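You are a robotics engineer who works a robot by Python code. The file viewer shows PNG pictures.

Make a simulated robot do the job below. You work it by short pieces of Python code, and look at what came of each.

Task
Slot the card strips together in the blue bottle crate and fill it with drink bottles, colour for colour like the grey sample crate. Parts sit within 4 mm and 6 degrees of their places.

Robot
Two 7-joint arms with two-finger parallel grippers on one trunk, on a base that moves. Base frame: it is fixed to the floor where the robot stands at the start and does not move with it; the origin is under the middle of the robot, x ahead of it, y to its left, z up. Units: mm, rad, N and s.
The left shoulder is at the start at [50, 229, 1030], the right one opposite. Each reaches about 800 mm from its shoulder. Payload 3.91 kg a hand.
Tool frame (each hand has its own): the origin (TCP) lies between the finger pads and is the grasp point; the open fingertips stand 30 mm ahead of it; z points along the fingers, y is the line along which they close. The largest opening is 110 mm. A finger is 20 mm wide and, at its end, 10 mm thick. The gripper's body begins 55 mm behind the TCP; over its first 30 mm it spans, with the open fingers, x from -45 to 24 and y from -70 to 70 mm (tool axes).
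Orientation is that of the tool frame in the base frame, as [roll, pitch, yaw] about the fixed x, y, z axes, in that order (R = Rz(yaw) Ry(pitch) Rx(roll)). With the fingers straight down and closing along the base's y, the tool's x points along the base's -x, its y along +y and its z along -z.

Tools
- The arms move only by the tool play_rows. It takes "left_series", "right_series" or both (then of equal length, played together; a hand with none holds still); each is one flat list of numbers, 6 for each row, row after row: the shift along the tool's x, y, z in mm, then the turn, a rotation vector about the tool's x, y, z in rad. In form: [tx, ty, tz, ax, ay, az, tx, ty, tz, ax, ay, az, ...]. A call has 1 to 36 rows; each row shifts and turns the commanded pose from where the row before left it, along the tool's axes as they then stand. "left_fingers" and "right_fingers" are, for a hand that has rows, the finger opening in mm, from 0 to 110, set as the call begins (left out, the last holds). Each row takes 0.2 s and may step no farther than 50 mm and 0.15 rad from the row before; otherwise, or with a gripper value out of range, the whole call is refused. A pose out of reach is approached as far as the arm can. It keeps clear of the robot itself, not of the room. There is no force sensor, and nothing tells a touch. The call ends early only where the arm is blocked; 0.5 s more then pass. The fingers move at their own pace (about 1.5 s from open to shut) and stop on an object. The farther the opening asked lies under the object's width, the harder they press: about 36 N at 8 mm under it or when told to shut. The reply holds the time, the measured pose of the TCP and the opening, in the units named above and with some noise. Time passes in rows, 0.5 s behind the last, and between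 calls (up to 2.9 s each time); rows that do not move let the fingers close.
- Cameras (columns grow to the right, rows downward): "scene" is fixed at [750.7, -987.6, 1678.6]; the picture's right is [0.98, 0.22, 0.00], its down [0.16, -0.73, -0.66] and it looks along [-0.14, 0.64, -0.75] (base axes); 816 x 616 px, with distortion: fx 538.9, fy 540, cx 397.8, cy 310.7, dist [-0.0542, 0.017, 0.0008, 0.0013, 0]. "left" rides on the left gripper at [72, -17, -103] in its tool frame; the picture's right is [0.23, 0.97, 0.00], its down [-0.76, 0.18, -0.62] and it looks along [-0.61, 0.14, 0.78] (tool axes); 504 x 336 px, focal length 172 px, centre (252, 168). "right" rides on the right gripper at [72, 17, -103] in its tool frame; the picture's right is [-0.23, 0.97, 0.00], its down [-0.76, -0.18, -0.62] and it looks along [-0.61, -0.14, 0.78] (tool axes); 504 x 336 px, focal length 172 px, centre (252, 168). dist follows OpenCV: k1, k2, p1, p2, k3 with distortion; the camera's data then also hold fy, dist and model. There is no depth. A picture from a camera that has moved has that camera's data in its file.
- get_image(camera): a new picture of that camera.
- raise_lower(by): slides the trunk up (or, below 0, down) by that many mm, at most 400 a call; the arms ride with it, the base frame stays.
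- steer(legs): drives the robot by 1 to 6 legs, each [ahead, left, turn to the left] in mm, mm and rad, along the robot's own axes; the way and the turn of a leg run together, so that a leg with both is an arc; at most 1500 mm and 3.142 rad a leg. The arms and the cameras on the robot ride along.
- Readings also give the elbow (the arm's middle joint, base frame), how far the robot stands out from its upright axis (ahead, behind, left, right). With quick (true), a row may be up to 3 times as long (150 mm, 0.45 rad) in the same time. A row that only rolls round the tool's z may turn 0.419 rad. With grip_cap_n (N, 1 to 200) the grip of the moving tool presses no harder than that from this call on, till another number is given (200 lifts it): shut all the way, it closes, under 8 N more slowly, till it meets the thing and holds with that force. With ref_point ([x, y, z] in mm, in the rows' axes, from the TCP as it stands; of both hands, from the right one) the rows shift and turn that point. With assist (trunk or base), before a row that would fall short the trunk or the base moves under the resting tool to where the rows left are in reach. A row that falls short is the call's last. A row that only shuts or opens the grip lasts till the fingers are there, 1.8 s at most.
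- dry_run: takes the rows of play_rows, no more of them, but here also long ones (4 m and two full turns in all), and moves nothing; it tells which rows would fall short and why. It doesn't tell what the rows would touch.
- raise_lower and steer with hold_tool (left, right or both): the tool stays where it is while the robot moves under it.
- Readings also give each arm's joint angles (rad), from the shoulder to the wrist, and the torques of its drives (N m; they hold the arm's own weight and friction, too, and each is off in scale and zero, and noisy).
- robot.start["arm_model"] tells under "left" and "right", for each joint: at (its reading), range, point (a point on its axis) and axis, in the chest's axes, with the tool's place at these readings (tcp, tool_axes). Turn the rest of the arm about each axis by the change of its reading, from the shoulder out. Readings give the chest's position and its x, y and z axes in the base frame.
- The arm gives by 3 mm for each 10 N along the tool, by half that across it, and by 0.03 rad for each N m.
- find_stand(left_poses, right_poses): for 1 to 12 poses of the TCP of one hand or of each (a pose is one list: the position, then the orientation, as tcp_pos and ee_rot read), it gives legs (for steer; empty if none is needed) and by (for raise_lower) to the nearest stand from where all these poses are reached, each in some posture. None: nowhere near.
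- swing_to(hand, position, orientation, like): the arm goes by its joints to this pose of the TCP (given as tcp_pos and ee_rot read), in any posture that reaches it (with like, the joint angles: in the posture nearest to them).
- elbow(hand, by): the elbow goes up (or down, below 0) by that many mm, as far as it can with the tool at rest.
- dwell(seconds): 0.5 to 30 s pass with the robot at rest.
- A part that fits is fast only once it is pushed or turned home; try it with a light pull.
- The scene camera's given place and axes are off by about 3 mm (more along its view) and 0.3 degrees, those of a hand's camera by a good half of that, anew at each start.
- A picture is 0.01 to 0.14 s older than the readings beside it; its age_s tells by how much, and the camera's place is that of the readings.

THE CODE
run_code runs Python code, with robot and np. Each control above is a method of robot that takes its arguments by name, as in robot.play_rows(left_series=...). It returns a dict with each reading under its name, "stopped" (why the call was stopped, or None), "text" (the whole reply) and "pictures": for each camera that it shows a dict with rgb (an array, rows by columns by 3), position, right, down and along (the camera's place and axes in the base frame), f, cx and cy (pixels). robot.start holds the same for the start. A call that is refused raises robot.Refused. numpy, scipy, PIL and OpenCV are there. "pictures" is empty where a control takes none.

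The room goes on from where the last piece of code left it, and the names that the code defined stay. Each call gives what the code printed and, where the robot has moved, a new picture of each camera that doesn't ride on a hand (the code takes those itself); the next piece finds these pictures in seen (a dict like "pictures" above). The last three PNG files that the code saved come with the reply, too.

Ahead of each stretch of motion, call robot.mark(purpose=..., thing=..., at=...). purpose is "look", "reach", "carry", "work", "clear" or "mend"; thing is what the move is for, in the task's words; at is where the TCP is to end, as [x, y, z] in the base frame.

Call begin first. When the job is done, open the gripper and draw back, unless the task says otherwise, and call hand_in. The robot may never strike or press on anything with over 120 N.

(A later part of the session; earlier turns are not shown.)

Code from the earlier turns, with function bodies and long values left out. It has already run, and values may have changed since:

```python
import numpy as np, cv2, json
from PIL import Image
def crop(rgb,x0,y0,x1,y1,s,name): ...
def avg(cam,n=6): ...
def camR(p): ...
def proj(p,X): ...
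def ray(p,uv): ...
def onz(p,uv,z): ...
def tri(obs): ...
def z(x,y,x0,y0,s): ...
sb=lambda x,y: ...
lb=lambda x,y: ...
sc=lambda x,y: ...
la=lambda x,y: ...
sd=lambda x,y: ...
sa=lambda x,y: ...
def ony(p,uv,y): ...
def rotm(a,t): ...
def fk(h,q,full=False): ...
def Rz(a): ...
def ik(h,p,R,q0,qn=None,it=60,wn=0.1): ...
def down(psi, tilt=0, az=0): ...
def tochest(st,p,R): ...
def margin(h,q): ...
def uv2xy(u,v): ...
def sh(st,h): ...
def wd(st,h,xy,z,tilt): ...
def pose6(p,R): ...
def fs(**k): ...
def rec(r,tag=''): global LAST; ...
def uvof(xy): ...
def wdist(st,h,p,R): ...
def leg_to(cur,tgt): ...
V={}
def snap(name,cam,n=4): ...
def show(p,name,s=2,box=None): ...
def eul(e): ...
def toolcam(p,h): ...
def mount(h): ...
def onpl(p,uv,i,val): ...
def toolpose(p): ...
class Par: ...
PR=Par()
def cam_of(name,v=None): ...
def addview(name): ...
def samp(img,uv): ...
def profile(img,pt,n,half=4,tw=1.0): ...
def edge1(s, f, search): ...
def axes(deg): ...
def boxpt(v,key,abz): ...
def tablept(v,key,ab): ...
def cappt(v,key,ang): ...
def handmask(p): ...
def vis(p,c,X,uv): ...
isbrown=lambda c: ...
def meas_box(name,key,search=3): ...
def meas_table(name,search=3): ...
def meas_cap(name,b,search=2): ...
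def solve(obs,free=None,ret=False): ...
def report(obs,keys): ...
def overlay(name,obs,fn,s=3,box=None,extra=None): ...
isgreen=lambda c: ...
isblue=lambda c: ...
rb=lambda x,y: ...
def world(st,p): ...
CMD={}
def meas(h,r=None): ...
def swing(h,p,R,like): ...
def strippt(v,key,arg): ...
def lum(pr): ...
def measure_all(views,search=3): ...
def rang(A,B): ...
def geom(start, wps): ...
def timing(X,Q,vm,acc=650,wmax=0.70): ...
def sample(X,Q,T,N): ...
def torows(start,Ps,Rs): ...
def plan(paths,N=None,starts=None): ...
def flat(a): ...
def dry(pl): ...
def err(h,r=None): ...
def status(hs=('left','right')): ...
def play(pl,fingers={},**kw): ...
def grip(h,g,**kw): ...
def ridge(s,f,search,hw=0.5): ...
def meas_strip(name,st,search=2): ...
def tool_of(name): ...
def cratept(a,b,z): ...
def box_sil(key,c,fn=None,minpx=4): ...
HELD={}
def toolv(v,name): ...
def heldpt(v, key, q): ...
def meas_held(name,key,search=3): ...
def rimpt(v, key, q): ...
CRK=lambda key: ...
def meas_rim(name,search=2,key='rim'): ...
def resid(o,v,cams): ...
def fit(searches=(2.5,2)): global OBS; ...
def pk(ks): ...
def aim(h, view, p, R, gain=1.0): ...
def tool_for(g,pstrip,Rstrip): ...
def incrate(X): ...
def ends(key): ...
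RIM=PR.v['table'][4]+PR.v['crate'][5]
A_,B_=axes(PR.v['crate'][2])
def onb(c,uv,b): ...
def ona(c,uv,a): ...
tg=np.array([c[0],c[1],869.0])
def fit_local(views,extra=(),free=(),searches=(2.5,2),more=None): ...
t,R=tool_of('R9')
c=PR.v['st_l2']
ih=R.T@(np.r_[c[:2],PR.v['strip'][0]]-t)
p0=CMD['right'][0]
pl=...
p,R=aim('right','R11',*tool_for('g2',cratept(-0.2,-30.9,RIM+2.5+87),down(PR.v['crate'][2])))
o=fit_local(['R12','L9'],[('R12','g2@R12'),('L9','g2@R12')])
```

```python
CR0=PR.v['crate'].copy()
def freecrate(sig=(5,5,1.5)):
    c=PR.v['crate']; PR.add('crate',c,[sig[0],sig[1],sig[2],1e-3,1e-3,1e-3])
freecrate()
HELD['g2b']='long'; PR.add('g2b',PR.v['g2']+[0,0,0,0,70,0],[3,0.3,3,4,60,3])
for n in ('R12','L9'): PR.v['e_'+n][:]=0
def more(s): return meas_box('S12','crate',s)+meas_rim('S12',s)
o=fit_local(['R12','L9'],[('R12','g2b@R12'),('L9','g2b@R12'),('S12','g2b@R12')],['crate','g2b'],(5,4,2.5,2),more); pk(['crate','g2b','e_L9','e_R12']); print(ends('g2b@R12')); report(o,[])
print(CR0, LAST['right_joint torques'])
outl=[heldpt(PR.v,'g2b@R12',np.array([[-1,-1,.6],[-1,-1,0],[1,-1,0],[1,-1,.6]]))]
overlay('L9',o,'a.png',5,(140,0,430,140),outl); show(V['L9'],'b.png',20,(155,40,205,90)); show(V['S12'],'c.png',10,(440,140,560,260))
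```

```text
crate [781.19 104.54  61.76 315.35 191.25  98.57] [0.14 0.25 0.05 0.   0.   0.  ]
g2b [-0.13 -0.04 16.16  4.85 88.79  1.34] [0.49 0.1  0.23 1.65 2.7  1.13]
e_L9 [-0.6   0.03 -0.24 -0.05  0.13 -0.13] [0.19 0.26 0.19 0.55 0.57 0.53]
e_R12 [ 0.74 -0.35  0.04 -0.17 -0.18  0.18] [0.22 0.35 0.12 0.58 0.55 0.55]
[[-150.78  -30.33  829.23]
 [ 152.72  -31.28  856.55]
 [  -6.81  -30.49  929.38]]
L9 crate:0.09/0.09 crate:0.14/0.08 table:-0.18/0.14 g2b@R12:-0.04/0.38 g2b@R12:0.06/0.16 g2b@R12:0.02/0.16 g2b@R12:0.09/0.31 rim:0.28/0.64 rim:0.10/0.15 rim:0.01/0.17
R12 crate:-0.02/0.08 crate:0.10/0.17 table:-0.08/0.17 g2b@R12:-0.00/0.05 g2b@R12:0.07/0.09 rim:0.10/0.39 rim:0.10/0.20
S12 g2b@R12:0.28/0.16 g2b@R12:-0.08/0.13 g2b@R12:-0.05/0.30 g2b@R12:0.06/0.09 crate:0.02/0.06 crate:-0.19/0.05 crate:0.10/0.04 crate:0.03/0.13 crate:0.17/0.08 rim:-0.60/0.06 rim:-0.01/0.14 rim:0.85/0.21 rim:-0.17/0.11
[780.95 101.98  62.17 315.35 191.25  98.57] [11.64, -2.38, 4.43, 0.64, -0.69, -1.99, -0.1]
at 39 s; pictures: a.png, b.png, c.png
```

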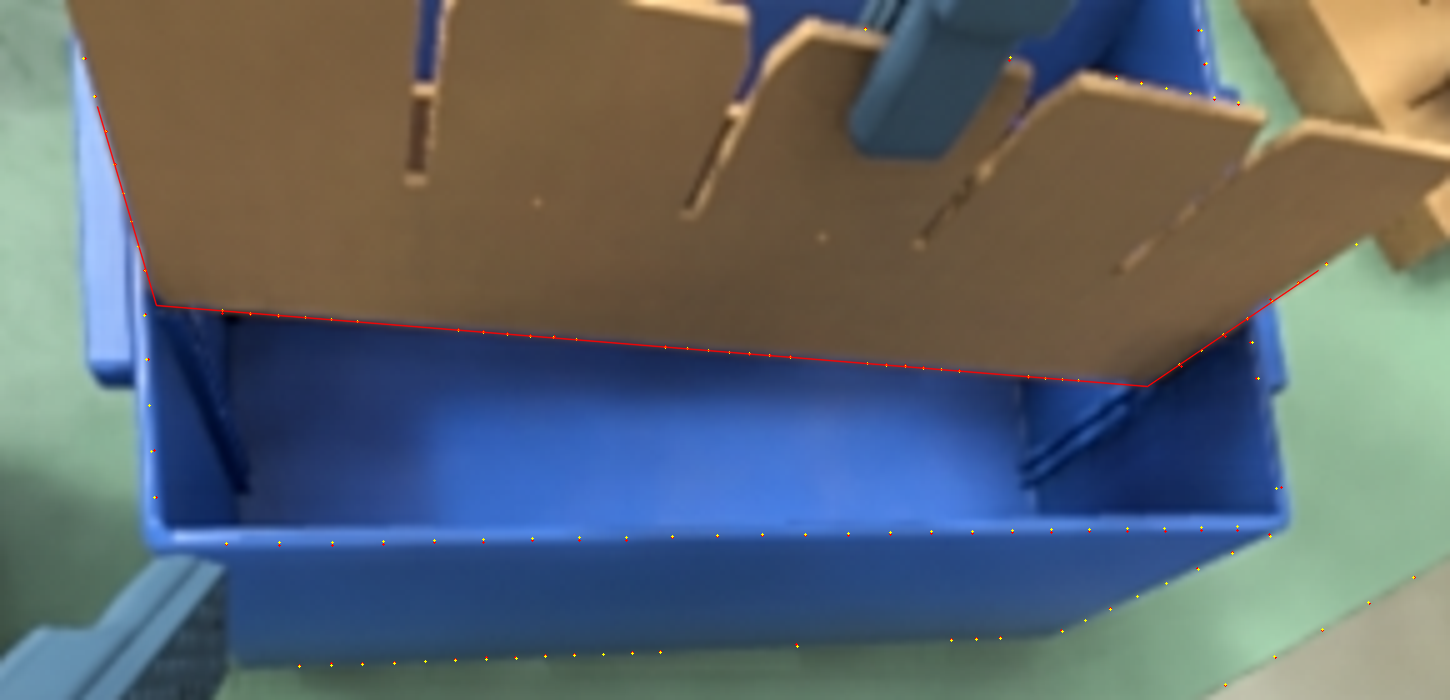

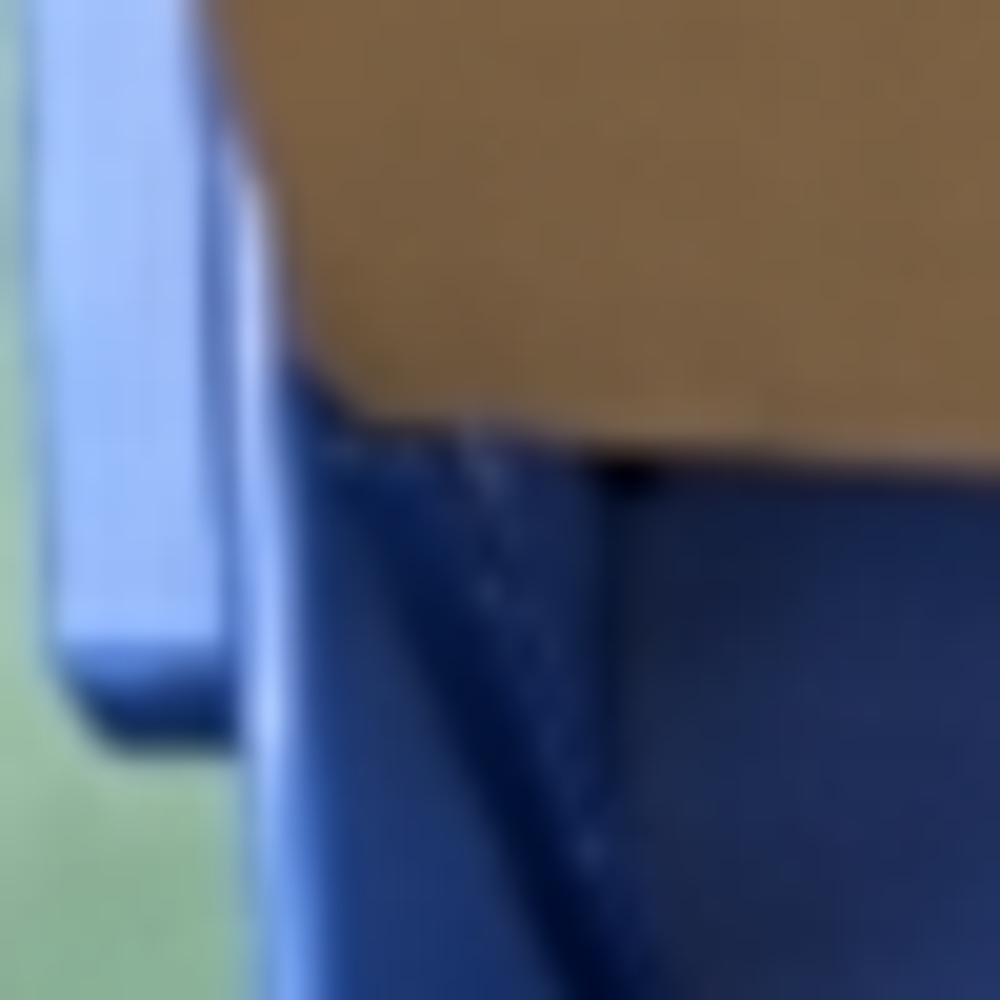

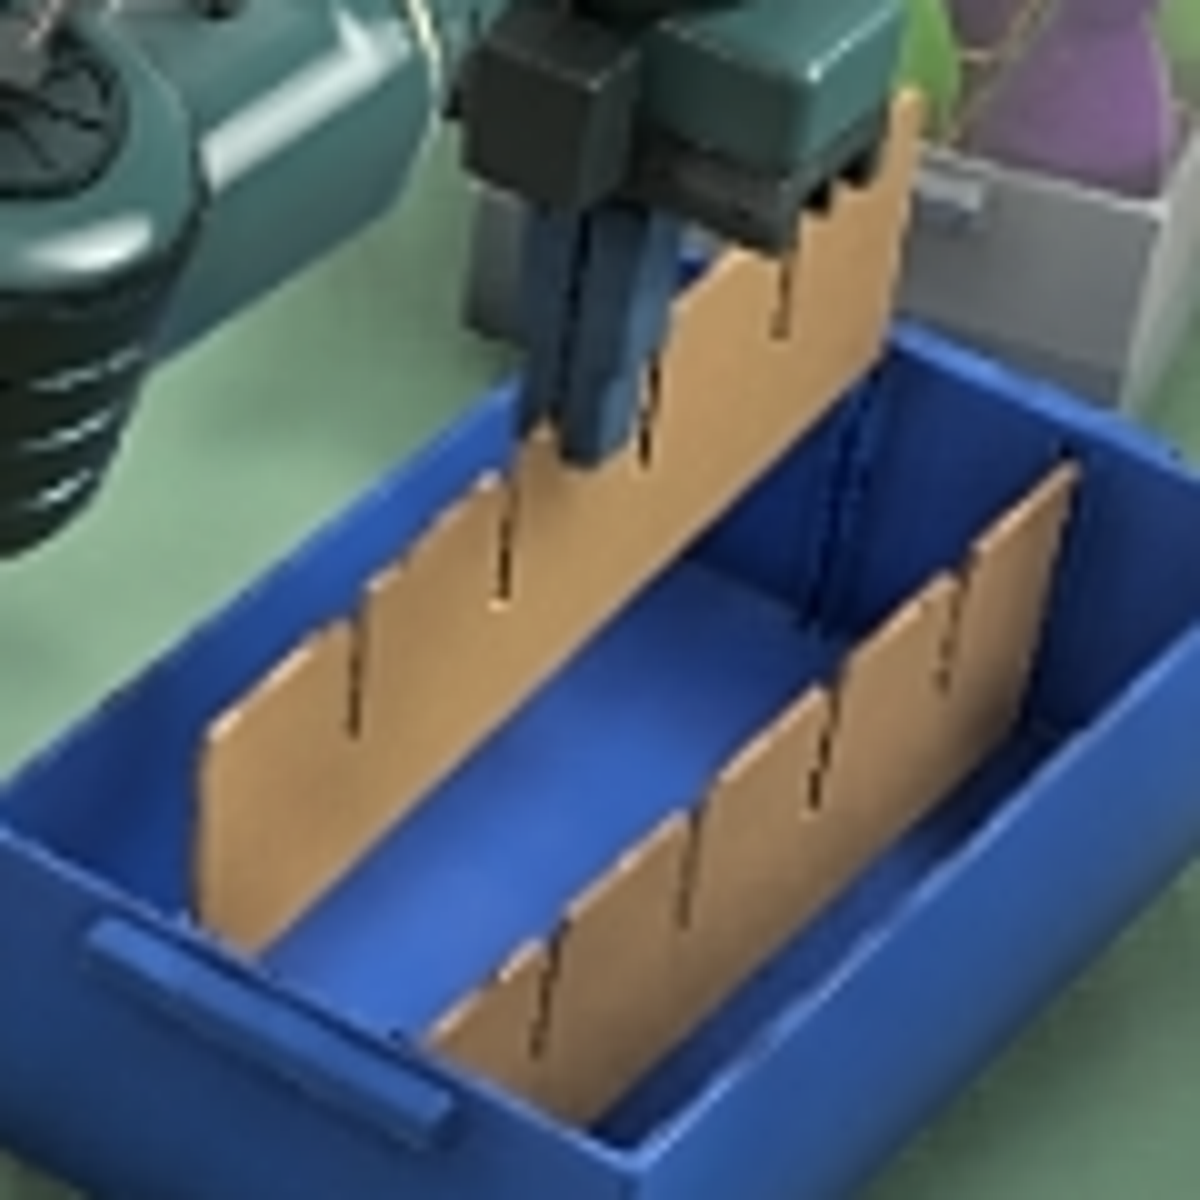

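```python
CR1=PR.v['crate'].copy(); PR.v['crate']=CR0.copy()
c3=cam_of('L3'); c2=cam_of('L2')
def onzc(c,uv,zz): return incrate(onz(c,uv,zz))[0]
for u in [(145,56),(149,97),(158,334),(166,380),(1378,147),(1380,176),(1420,372),(1418,403)]:
    print(u,[onzc(c3,z(*u,150,0,6),zz) for zz in (856,860)])
# rectified views of the end walls
def rect(name,a,brange,zrange,s=12):
    bb,zz=np.meshgrid(np.arange(*brange,1/s),np.arange(zrange[1],zrange[0],-1/s))
    c=PR.v['crate']; A,B=axes(c[2]); X=np.array([c[0],c[1],0])+a*A+bb.reshape(-1,1)*B+zz.reshape(-1,1)*np.array([0,0,1.])
    uv=proj(cam_of(name),X).astype(np.float32).reshape(*bb.shape,2)-0.5
    im=cv2.remap(V[name]['rgb'],uv[...,0],uv[...,1],cv2.INTER_CUBIC).astype(float)
    g=im[...,1]; g=np.clip((g-15)/110,0,1)*255; g=np.dstack([g]*3).astype(np.uint8)
    for b in (-31,31):
        if brange[0]<b<brange[1]: g[::8,int((b-brange[0])*s)]=(255,0,0)
    for z_ in (862,856,850,840): g[int((zrange[1]-z_)*s),::8]=(255,255,0)
    return g
rows=[np.hstack([rect(n,a,(b-16,b+16),(820,868),9) for n,a,b in L]) for L in ([('L3',151,-31),('L7',151,-31),('L3',151,31),('S0',151,-31),('S0',151,31)],[('L3',-151,-31),('L3',-151,31),('L2',-151,-31),('L2',151,-31),('R1',151,-31)])]
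Image.fromarray(np.vstack(rows)).save('a.png')
show(V['L3'],'b.png',22,(165,45,205,105))
PR.v['crate']=CR1.copy()
```

```text
(145, 56) [array([148.88,  37.5 , 856.  ]), array([148.04,  33.19, 860.  ])]
(149, 97) [array([148.6 ,  28.15, 856.  ]), array([147.76,  24.02, 860.  ])]
(158, 334) [array([149.77, -24.77, 856.  ]), array([148.92, -27.89, 860.  ])]
(166, 380) [array([148.78, -34.76, 856.  ]), array([147.94, -37.69, 860.  ])]
(1378, 147) [array([-153.02,   36.31,  856.  ]), array([-148.09,   32.03,  860.  ])]
(1380, 176) [array([-152.14,   28.15,  856.  ]), array([-147.24,   24.02,  860.  ])]
(1420, 372) [array([-154.28,  -25.57,  856.  ]), array([-149.34,  -28.67,  860.  ])]
(1418, 403) [array([-152.12,  -33.96,  856.  ]), array([-147.22,  -36.9 ,  860.  ])]
at 39 s; pictures: a.png, b.png
```

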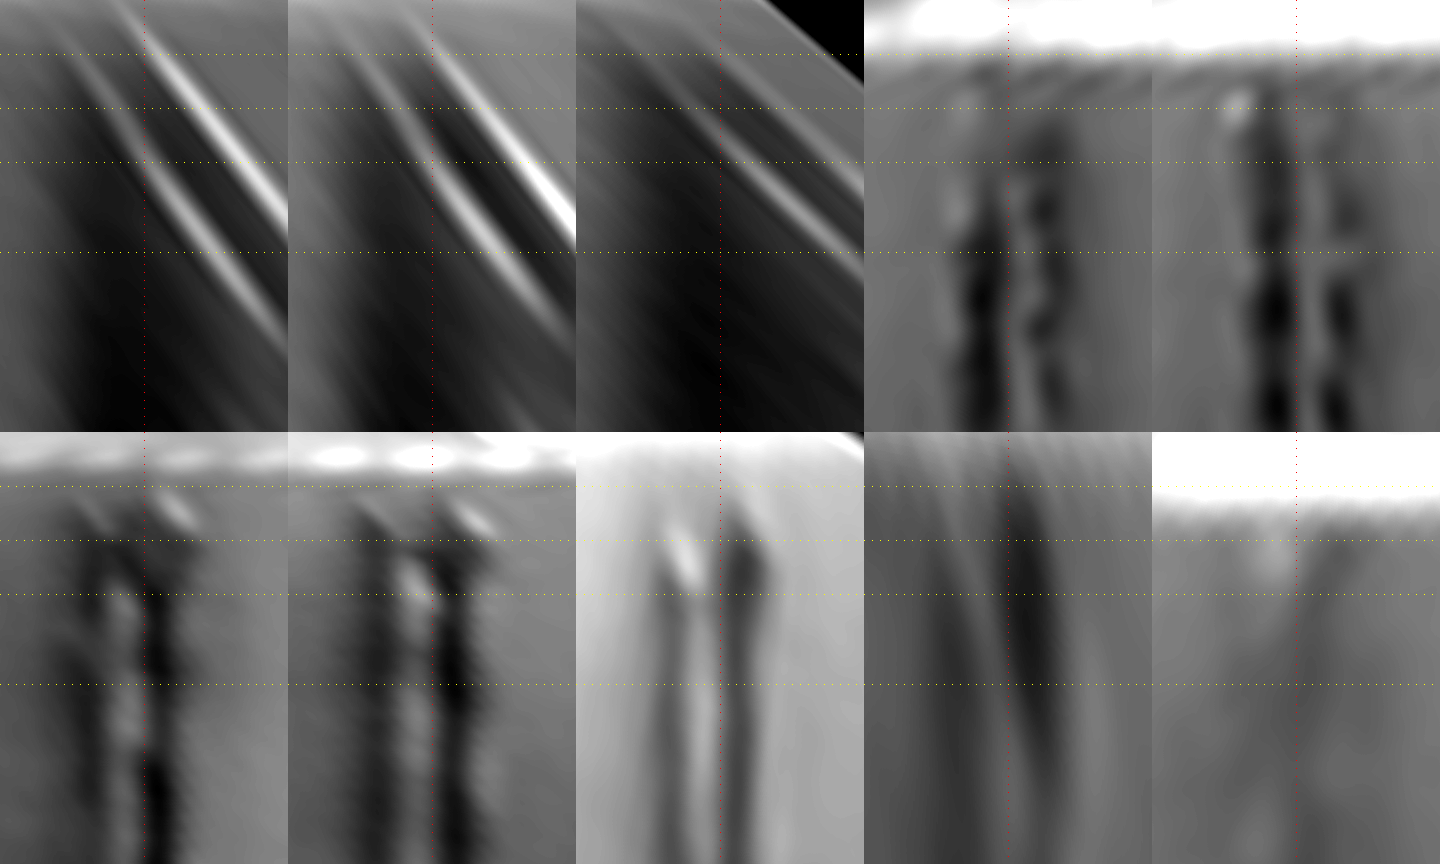

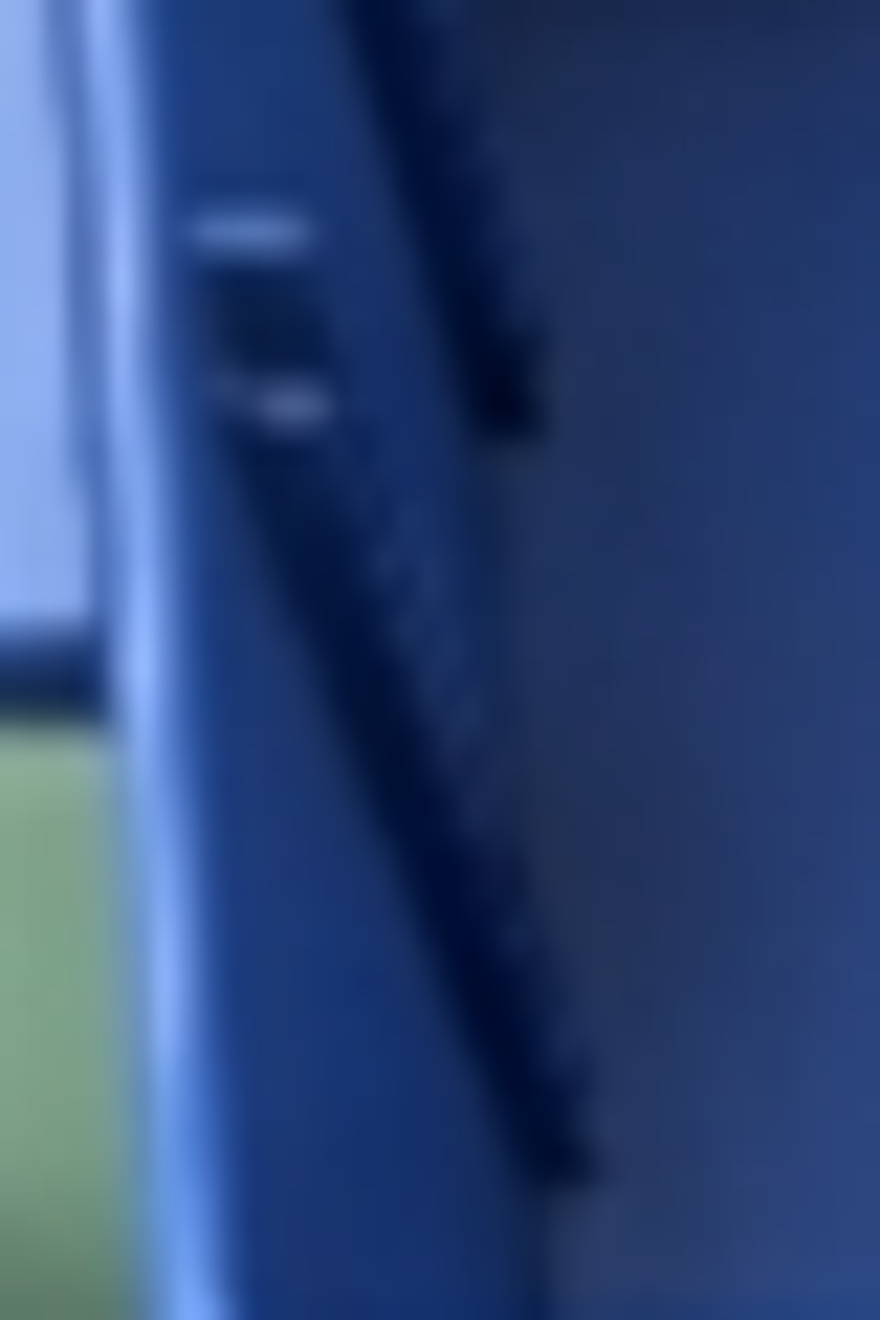

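```python
p,R=tool_for('g2b',cratept(0,-31,860.5+87),down(PR.v['crate'][2])); print(p,CMD['right'][0],meas('right')[0])
robot.mark(purpose='mend',thing='long card strip',at=[float(x) for x in p])
play(plan({'right':[dict(p=p-[0.4,0,0],R=R,v=25)]})); status(['right']); print(LAST['right_joint torques'])
def look_long(tag,g,prev,pri=[2,0.3,2,4,30,3]):
    Rn,Ln,Sn='R'+tag,'L'+tag+'x','S'+tag
    snap(Rn,'right'); snap(Ln,'left'); snap(Sn,'scene')
    for n in (Rn,Ln): V[n]['gone']=['l1','l2']
    HELD[g]='long'; PR.add(g,PR.v[prev].copy(),pri); freecrate()
    more=lambda s: meas_box(Sn,'crate',s)+meas_rim(Sn,s)
    o=fit_local([Rn,Ln],[(n,g+'@'+Rn) for n in (Rn,Ln,Sn)],['crate',g],(4,2.5,2),more); pk(['crate',g]); print(ends(g+'@'+Rn)); report(o,[])
    overlay(Ln,o,'a.png',5,(140,0,430,140)); show(V[Sn],'c.png',10,(440,140,560,260))
look_long('13','g2c','g2b')
```

```text
[754.59 120.6  963.59] [751.7  117.09 941.9 ] [750.2 113.1 945. ]
right tcp [753.6 120.5 963.1] err [-0.59 -0.1  -0.49] [-0.08  0.29 -1.13] gap 1.3 q [ 1.39  0.01 -1.42  1.1  -1.8   1.71  0.12]
t 40.3 chest z 1197.7 stopped None
[12.24, -0.84, 4.3, 0.56, 0.01, -0.08, 0.01]
crate [781.37 104.73  61.69 315.35 191.25  98.57] [0.14 0.25 0.05 0.   0.   0.  ]
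g2c [-0.18  0.07 16.09  3.2  90.8  -1.71] [0.48 0.11 0.35 1.8  2.54 1.12]
[[-152.84  -29.24  861.52]
 [ 151.89  -30.74  862.13]
 [  -0.65  -30.11  948.66]]
L13x crate:0.07/0.09 crate:0.08/0.11 table:-0.13/0.18 g2c@R13:0.10/0.10 g2c@R13:0.07/0.16 g2c@R13:-0.05/0.37 rim:0.02/0.21 rim:-0.02/0.19
R13 crate:0.05/0.07 crate:0.14/0.13 table:-0.00/0.12 g2c@R13:-0.04/0.07 g2c@R13:0.07/0.13 rim:0.06/0.30 rim:0.12/0.13
S13 g2c@R13:0.04/0.07 g2c@R13:-0.08/0.09 g2c@R13:0.32/0.49 g2c@R13:0.05/0.05 crate:0.08/0.08 crate:-0.06/0.07 crate:0.13/0.06 crate:-0.02/0.10 crate:0.19/0.09 rim:-0.53/0.22 rim:0.06/0.12 rim:-0.13/0.11
at 40 s; pictures: scene, a.png, c.png
```

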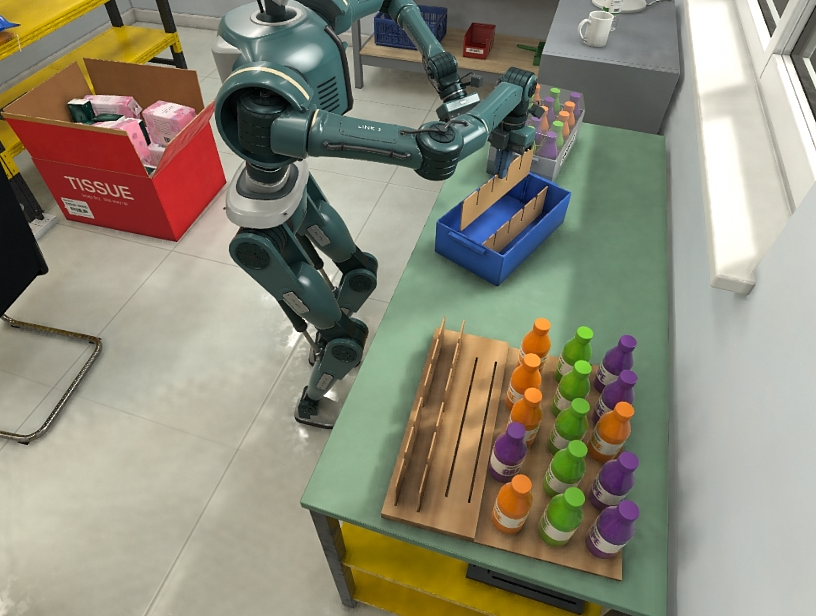

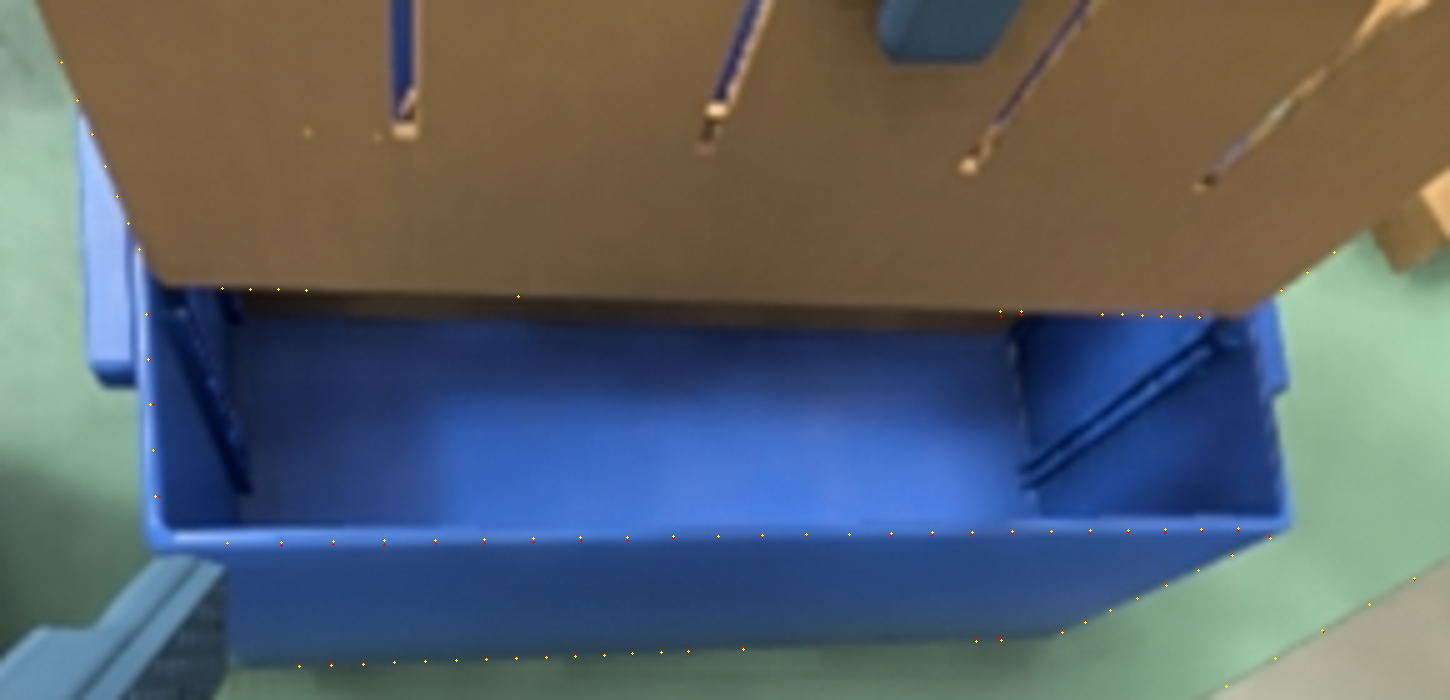

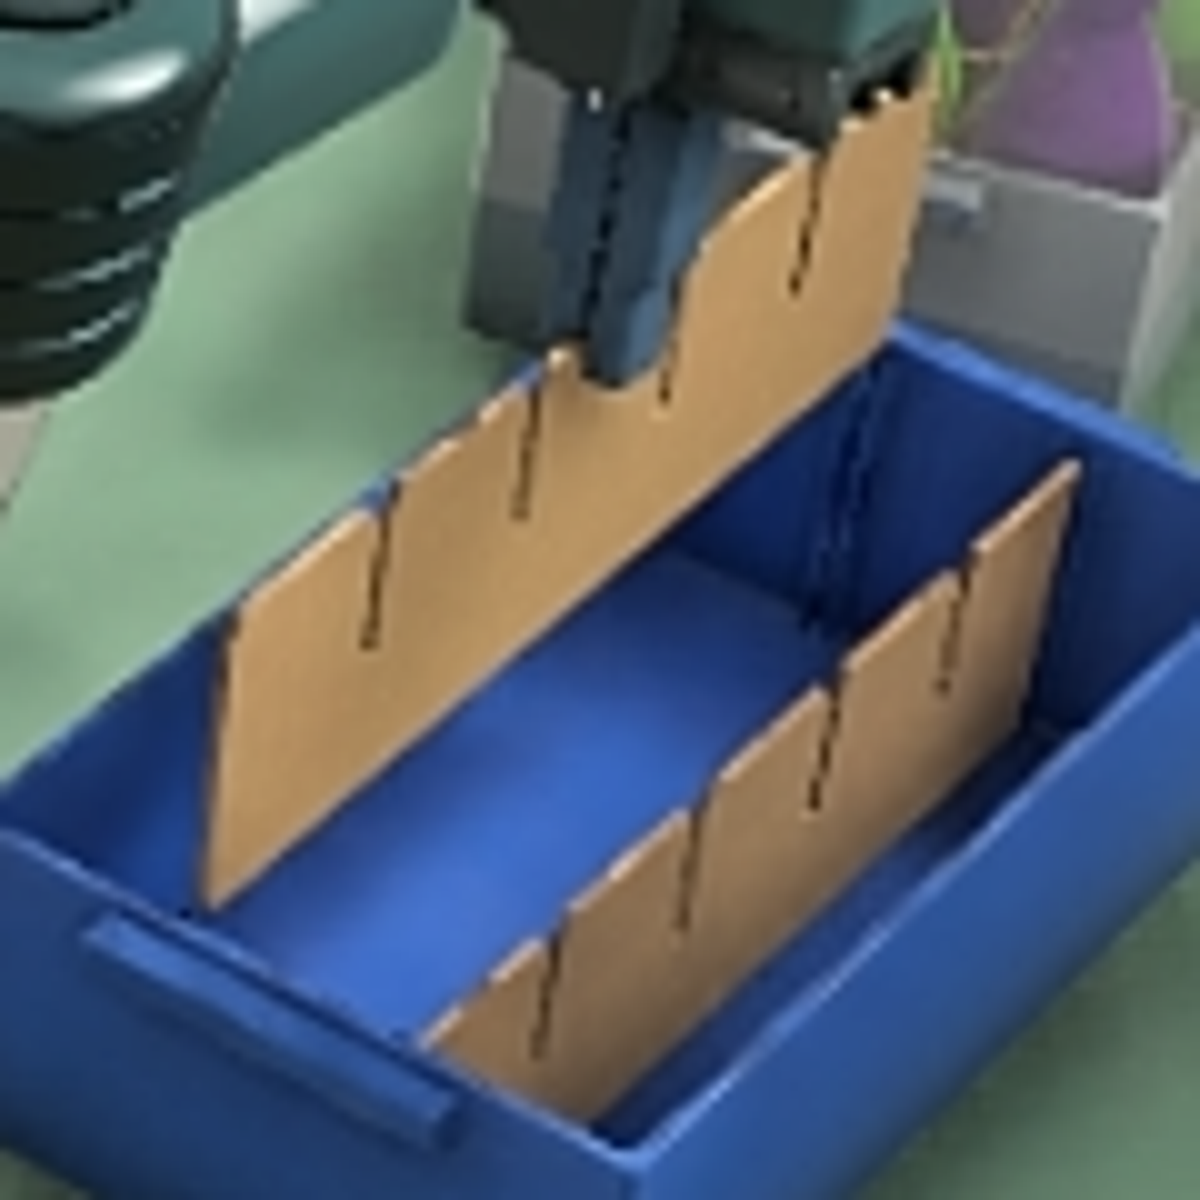

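```python
p,R=aim('right','R13',*tool_for('g2c',cratept(-0.2,-30.9,860.5+86.8),down(PR.v['crate'][2]))); print(p-CMD['right'][0])
play(plan({'right':[dict(p=p,R=R,v=6),dict(p=p+[0,0,-13],v=18)]})); status(['right']); print(LAST['right_joint torques'])
look_long('14','g2d','g2c')
```

```text
[-0.45  0.79 -1.37]
right tcp [753.1 119.8 952.2] err [-0.64 -1.59  2.98] [ 5.41 -6.42  4.96] gap 1.3 q [ 1.36  0.01 -1.43  1.11 -1.81  1.69  0.12]
t 42.0 chest z 1198.5 stopped None
[10.81, -2.4, 3.73, 0.54, -0.42, -2.07, 0.01]
crate [781.34 104.85  61.7  315.35 191.25  98.57] [0.14 0.25 0.05 0.   0.   0.  ]
g2d [ -1.53   0.05  15.62   2.65 120.37  -1.34] [0.49 0.11 0.29 1.65 2.86 1.13]
[[-152.21  -30.13  844.74]
 [ 152.31  -31.39  856.18]
 [  -3.21  -31.07  937.24]]
L14x crate:0.11/0.12 crate:0.12/0.11 table:-0.15/0.20 g2d@R14:0.01/0.28 g2d@R14:0.13/0.22 g2d@R14:-0.00/0.20 g2d@R14:0.05/0.27 rim:0.03/0.17 rim:0.06/0.22
R14 crate:0.04/0.06 crate:0.15/0.16 table:0.37/0.10 g2d@R14:-0.05/0.07 g2d@R14:0.05/0.10 rim:0.32/0.40 rim:0.16/0.18
S14 g2d@R14:0.21/0.12 g2d@R14:-0.16/0.13 g2d@R14:0.06/0.43 g2d@R14:0.05/0.07 crate:0.09/0.08 crate:-0.10/0.04 crate:0.09/0.04 crate:-0.06/0.11 crate:0.18/0.10 rim:-0.55/0.21 rim:0.04/0.13 rim:-0.16/0.10
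at 42 s; pictures: scene, a.png, c.png
```

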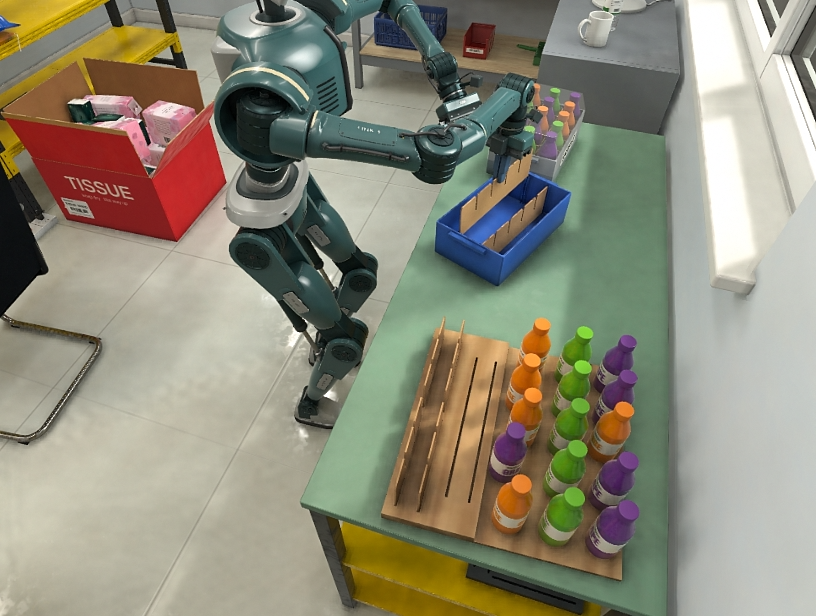

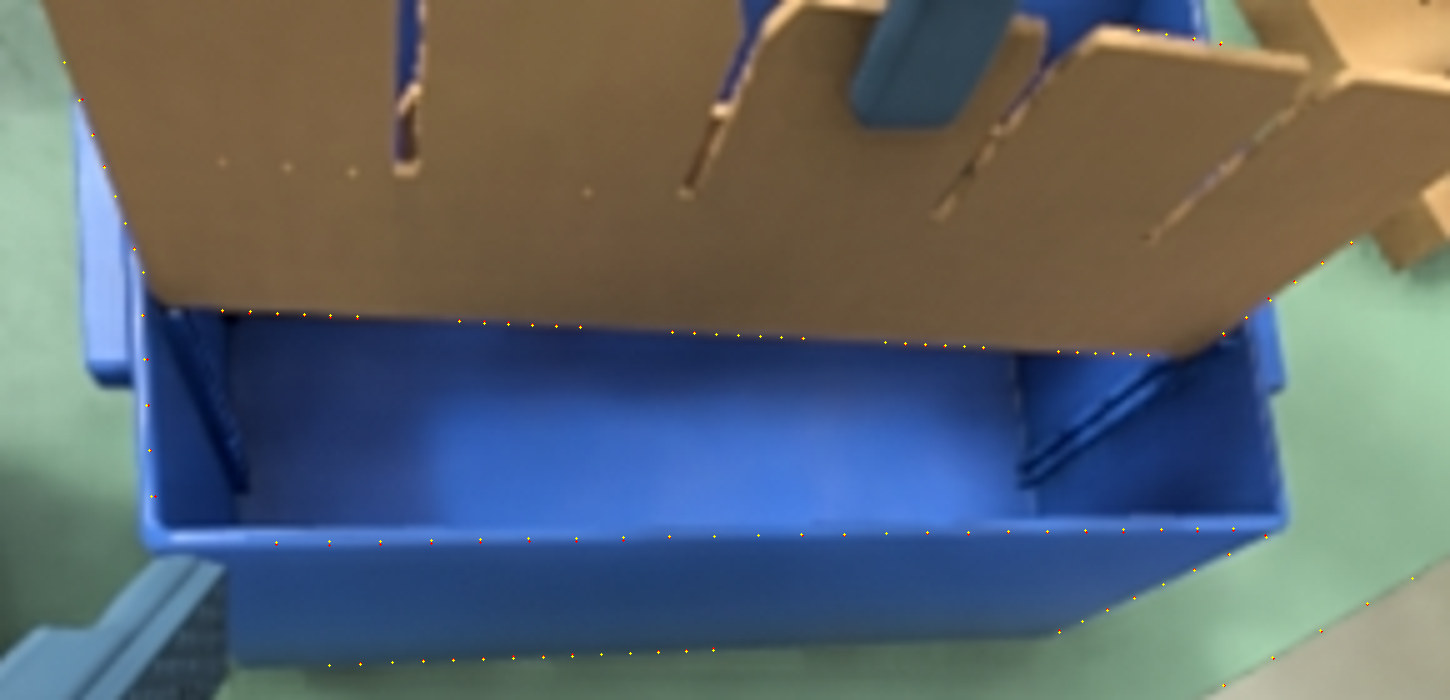

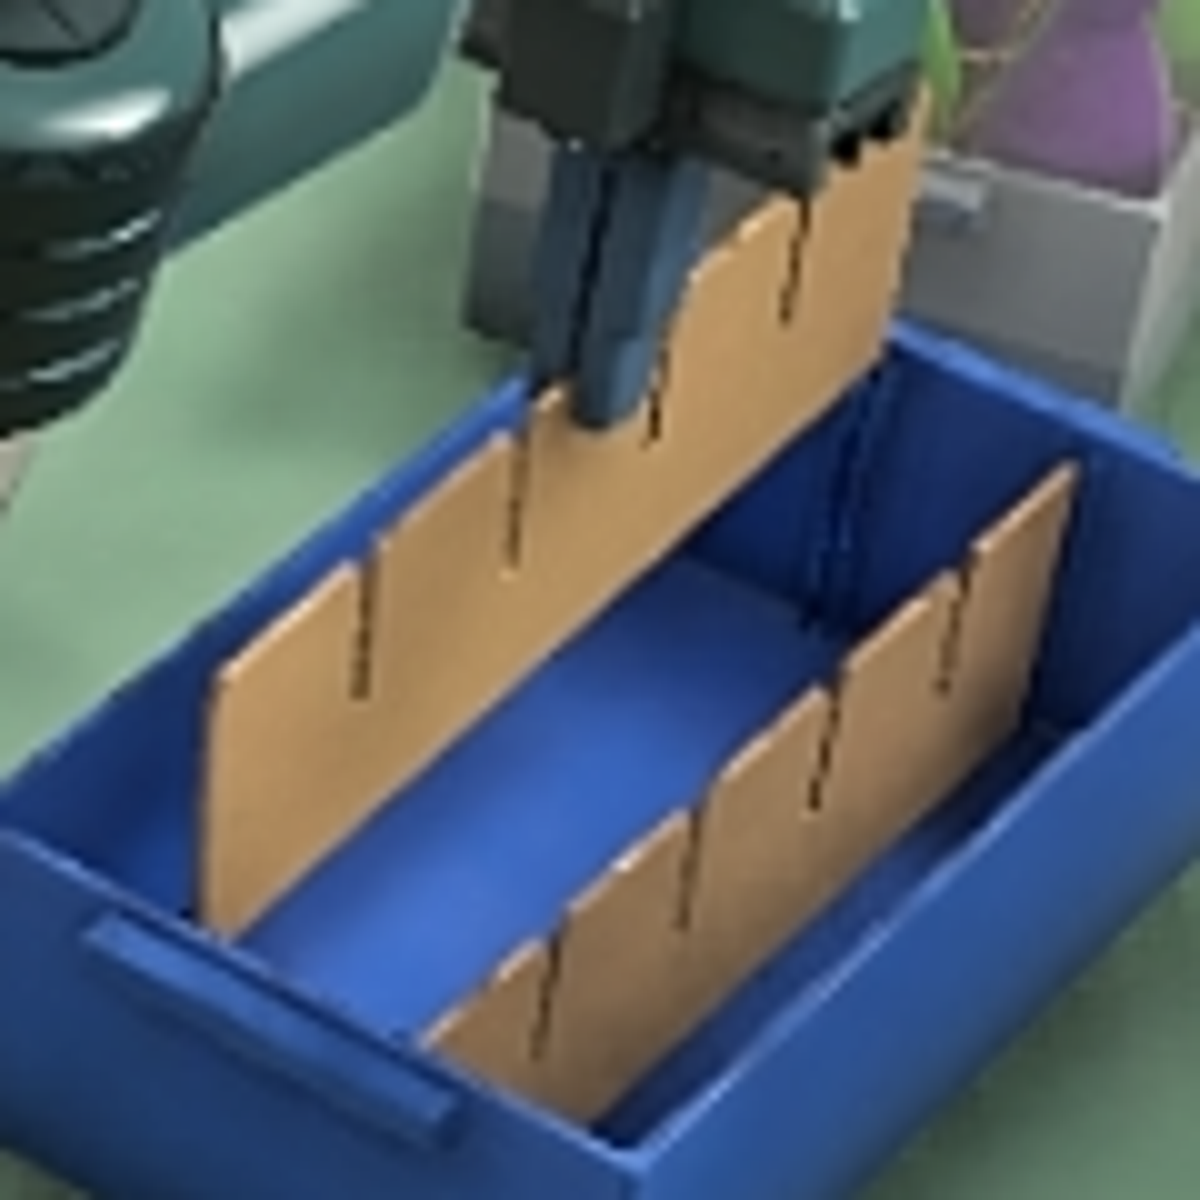

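```python
def panel(name,box,s=22,marks=()):
    im=np.array(Image.fromarray(V[name]['rgb'][box[1]:box[3],box[0]:box[2]]).resize(((box[2]-box[0])*s,(box[3]-box[1])*s),Image.BICUBIC)).astype(float)
    im=(255*(im/255)**0.7).astype(np.uint8)
    for X,col in marks:
        u=(proj(cam_of(name),X)-box[:2])*s
        for w in u: cv2.circle(im,(int(w[0]),int(w[1])),3,col,-1)
    return im
def mk(key):
    e=heldpt(PR.v,key,np.array([[1,-1,0],[1,-1,6/87],[1,-1,12/87],[0.95,-1,0]]))
    return [(e,(255,0,0)),(np.array([cratept(154.1,b,862) for b in (-40,-33,-26)]),(255,255,0)),(np.array([cratept(a,b,857) for a in (147,154) for b in (-35.8,-26.2)]),(0,255,0))]
bx=(163,44,187,72)
Image.fromarray(np.hstack([panel('L13x',bx,20,mk('g2c@R13')),panel('L14x',bx,20,mk('g2d@R14')),panel('L9',bx,20)])).save('a.png')
bx=(512,168,536,196)
Image.fromarray(np.hstack([panel('S13',bx,20,mk('g2c@R13')),panel('S14',bx,20,mk('g2d@R14')),panel('S9',bx,20)])).save('b.png')
def wrench(h,dtau):
    q=np.array(LAST[h+'_joint angles']); pc,Rc,Pj,Aj=fk(h,q,True); J=np.vstack([np.cross(Aj,pc-Pj).T/1000,Aj.T])
    return pc,Rc,J
pc,Rc,J=wrench('right',0); d=np.array([10.81,-2.4,3.73,0.54,-0.42,-2.07,0.01])-np.array([12.24,-0.84,4.3,0.56,0.01,-0.08,0.01])
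r_=Rc@heldpt(PR.v,'g2d@tool',[1,0,0])[0]/1000; G=np.vstack([np.eye(3),np.array([[0,-r_[2],r_[1]],[r_[2],0,-r_[0]],[-r_[1],r_[0],0]])])
w=np.array([1,1,1,1,4,4,6.]); F=np.linalg.lstsq((J.T@G)*w[:,None],-d*w,rcond=None)[0]; Fw=Rz(.122)@F; print('force on strip',Fw@A_,Fw@B_,Fw[2],J.T@G@F+d)
```

```text
force on strip -10.158038384064232 -0.5316340345667349 6.742367270828105 [ 0.09  0.41 -0.33  0.35 -0.06 -0.03 -0.08]
at 42 s; pictures: a.png, b.png
```

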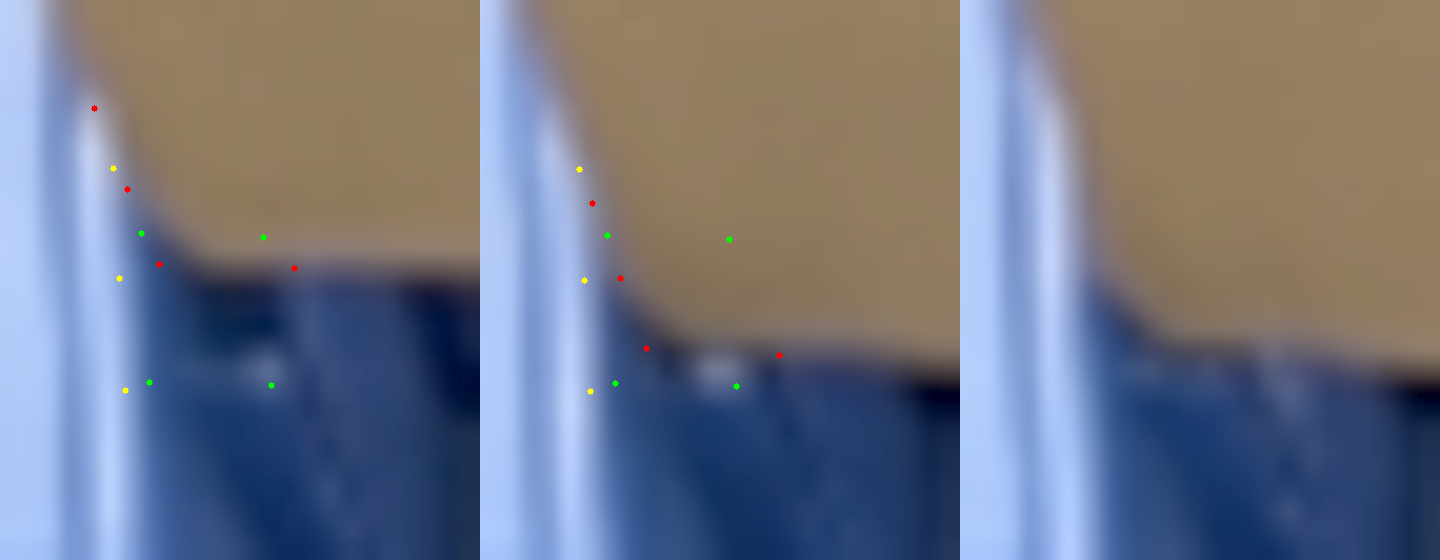

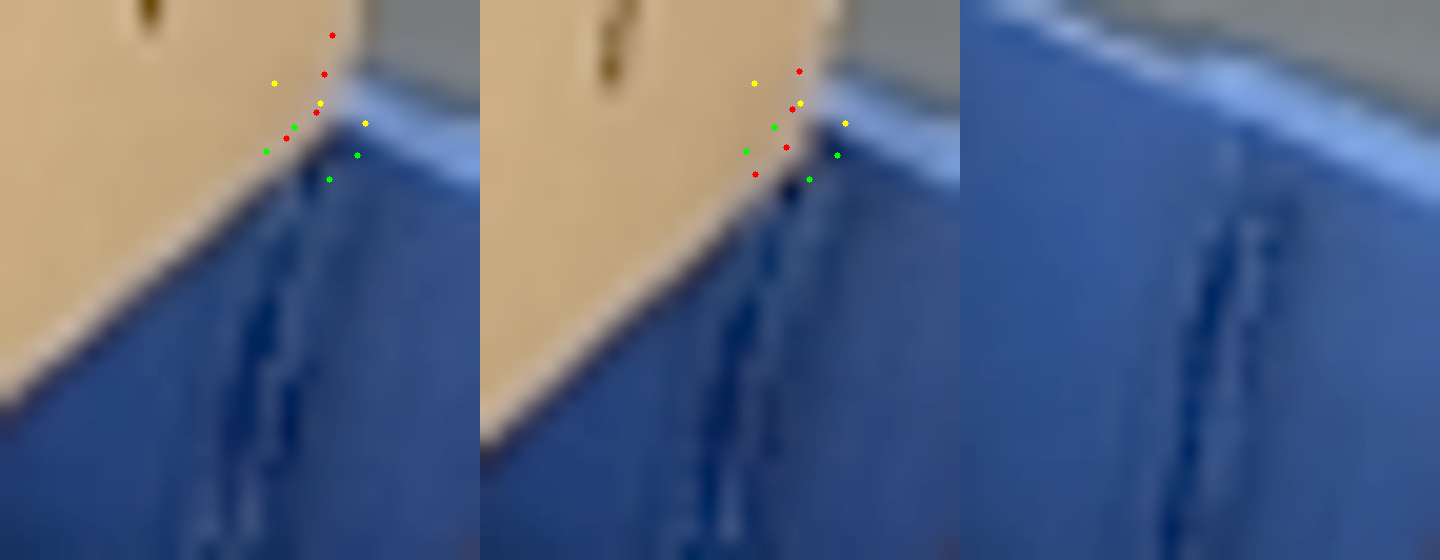

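```python
def strip_pose(an,zn,th,bn,bf,L=304.7,H=86.8):
    # near lower corner at (an,zn), far end raised by th; returns middle of the top edge and the strip's axes
    c=PR.v['crate']; A,B=axes(c[2]); x=A*np.cos(th)+np.array([0,0,np.sin(th)])+B*(bf-bn)/L; x/=np.linalg.norm(x)
    y=B-x*(B@x); y/=np.linalg.norm(y); zz=np.cross(x,y)
    return cratept(an,bn,zn)+x*L/2-zz*H,np.array([x,y,zz]).T
p,R=tool_for('g2d',*strip_pose(-153.6,846.5,0.040,-30.4,-30.4)); print(p,CMD['right'][0],tool_of('R14')[0])
play(plan({'right':[dict(p=p,R=R,v=10)]})); status(['right']); print(LAST['right_joint torques'])
look_long('15','g2e','g2d')
bx=(163,44,187,72)
Image.fromarray(np.hstack([panel('L14x',bx,20),panel('L15x',bx,20,mk('g2e@R15')),panel('L15x',(372,52,396,80),20)])).save('b.png')
```

```text
[753.52 117.48 954.77] [753.74 121.39 949.22] [753.67 119.3  952.68]
right tcp [754.6 118.5 954. ] err [ 1.08  1.02 -0.77] [ 4.83 -0.24  0.44] gap 1.3 q [ 1.37  0.03 -1.42  1.13 -1.81  1.68  0.13]
t 43.1 chest z 1197.1 stopped None
[12.42, 0.02, 4.01, 0.59, -0.21, 0.12, -0.15]
crate [781.3  104.95  61.69 315.35 191.25  98.57] [0.14 0.25 0.05 0.   0.   0.  ]
g2e [ -1.08   0.01  15.86   4.81 122.72   0.43] [0.49 0.11 0.36 1.78 3.23 1.17]
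[[-151.59  -30.11  845.3 ]
 [ 152.79  -29.96  859.89]
 [  -3.56  -29.65  939.34]]
L15x crate:0.04/0.11 crate:0.09/0.10 table:-0.23/0.21 g2e@R15:-0.09/0.33 g2e@R15:0.06/0.18 g2e@R15:-0.22/0.50 rim:0.03/0.21 rim:0.01/0.20
R15 crate:0.03/0.09 crate:0.09/0.13 table:0.20/0.06 g2e@R15:-0.01/0.05 g2e@R15:0.06/0.09 rim:0.20/0.43 rim:0.24/0.50
S15 g2e@R15:0.16/0.13 g2e@R15:-0.25/0.14 g2e@R15:-0.09/0.20 g2e@R15:0.02/0.05 crate:0.10/0.08 crate:-0.09/0.06 crate:0.08/0.02 crate:-0.03/0.11 crate:0.18/0.08 rim:-0.53/0.12 rim:0.05/0.13 rim:-0.16/0.09
at 43 s; pictures: scene, a.png, c.png, b.png
```

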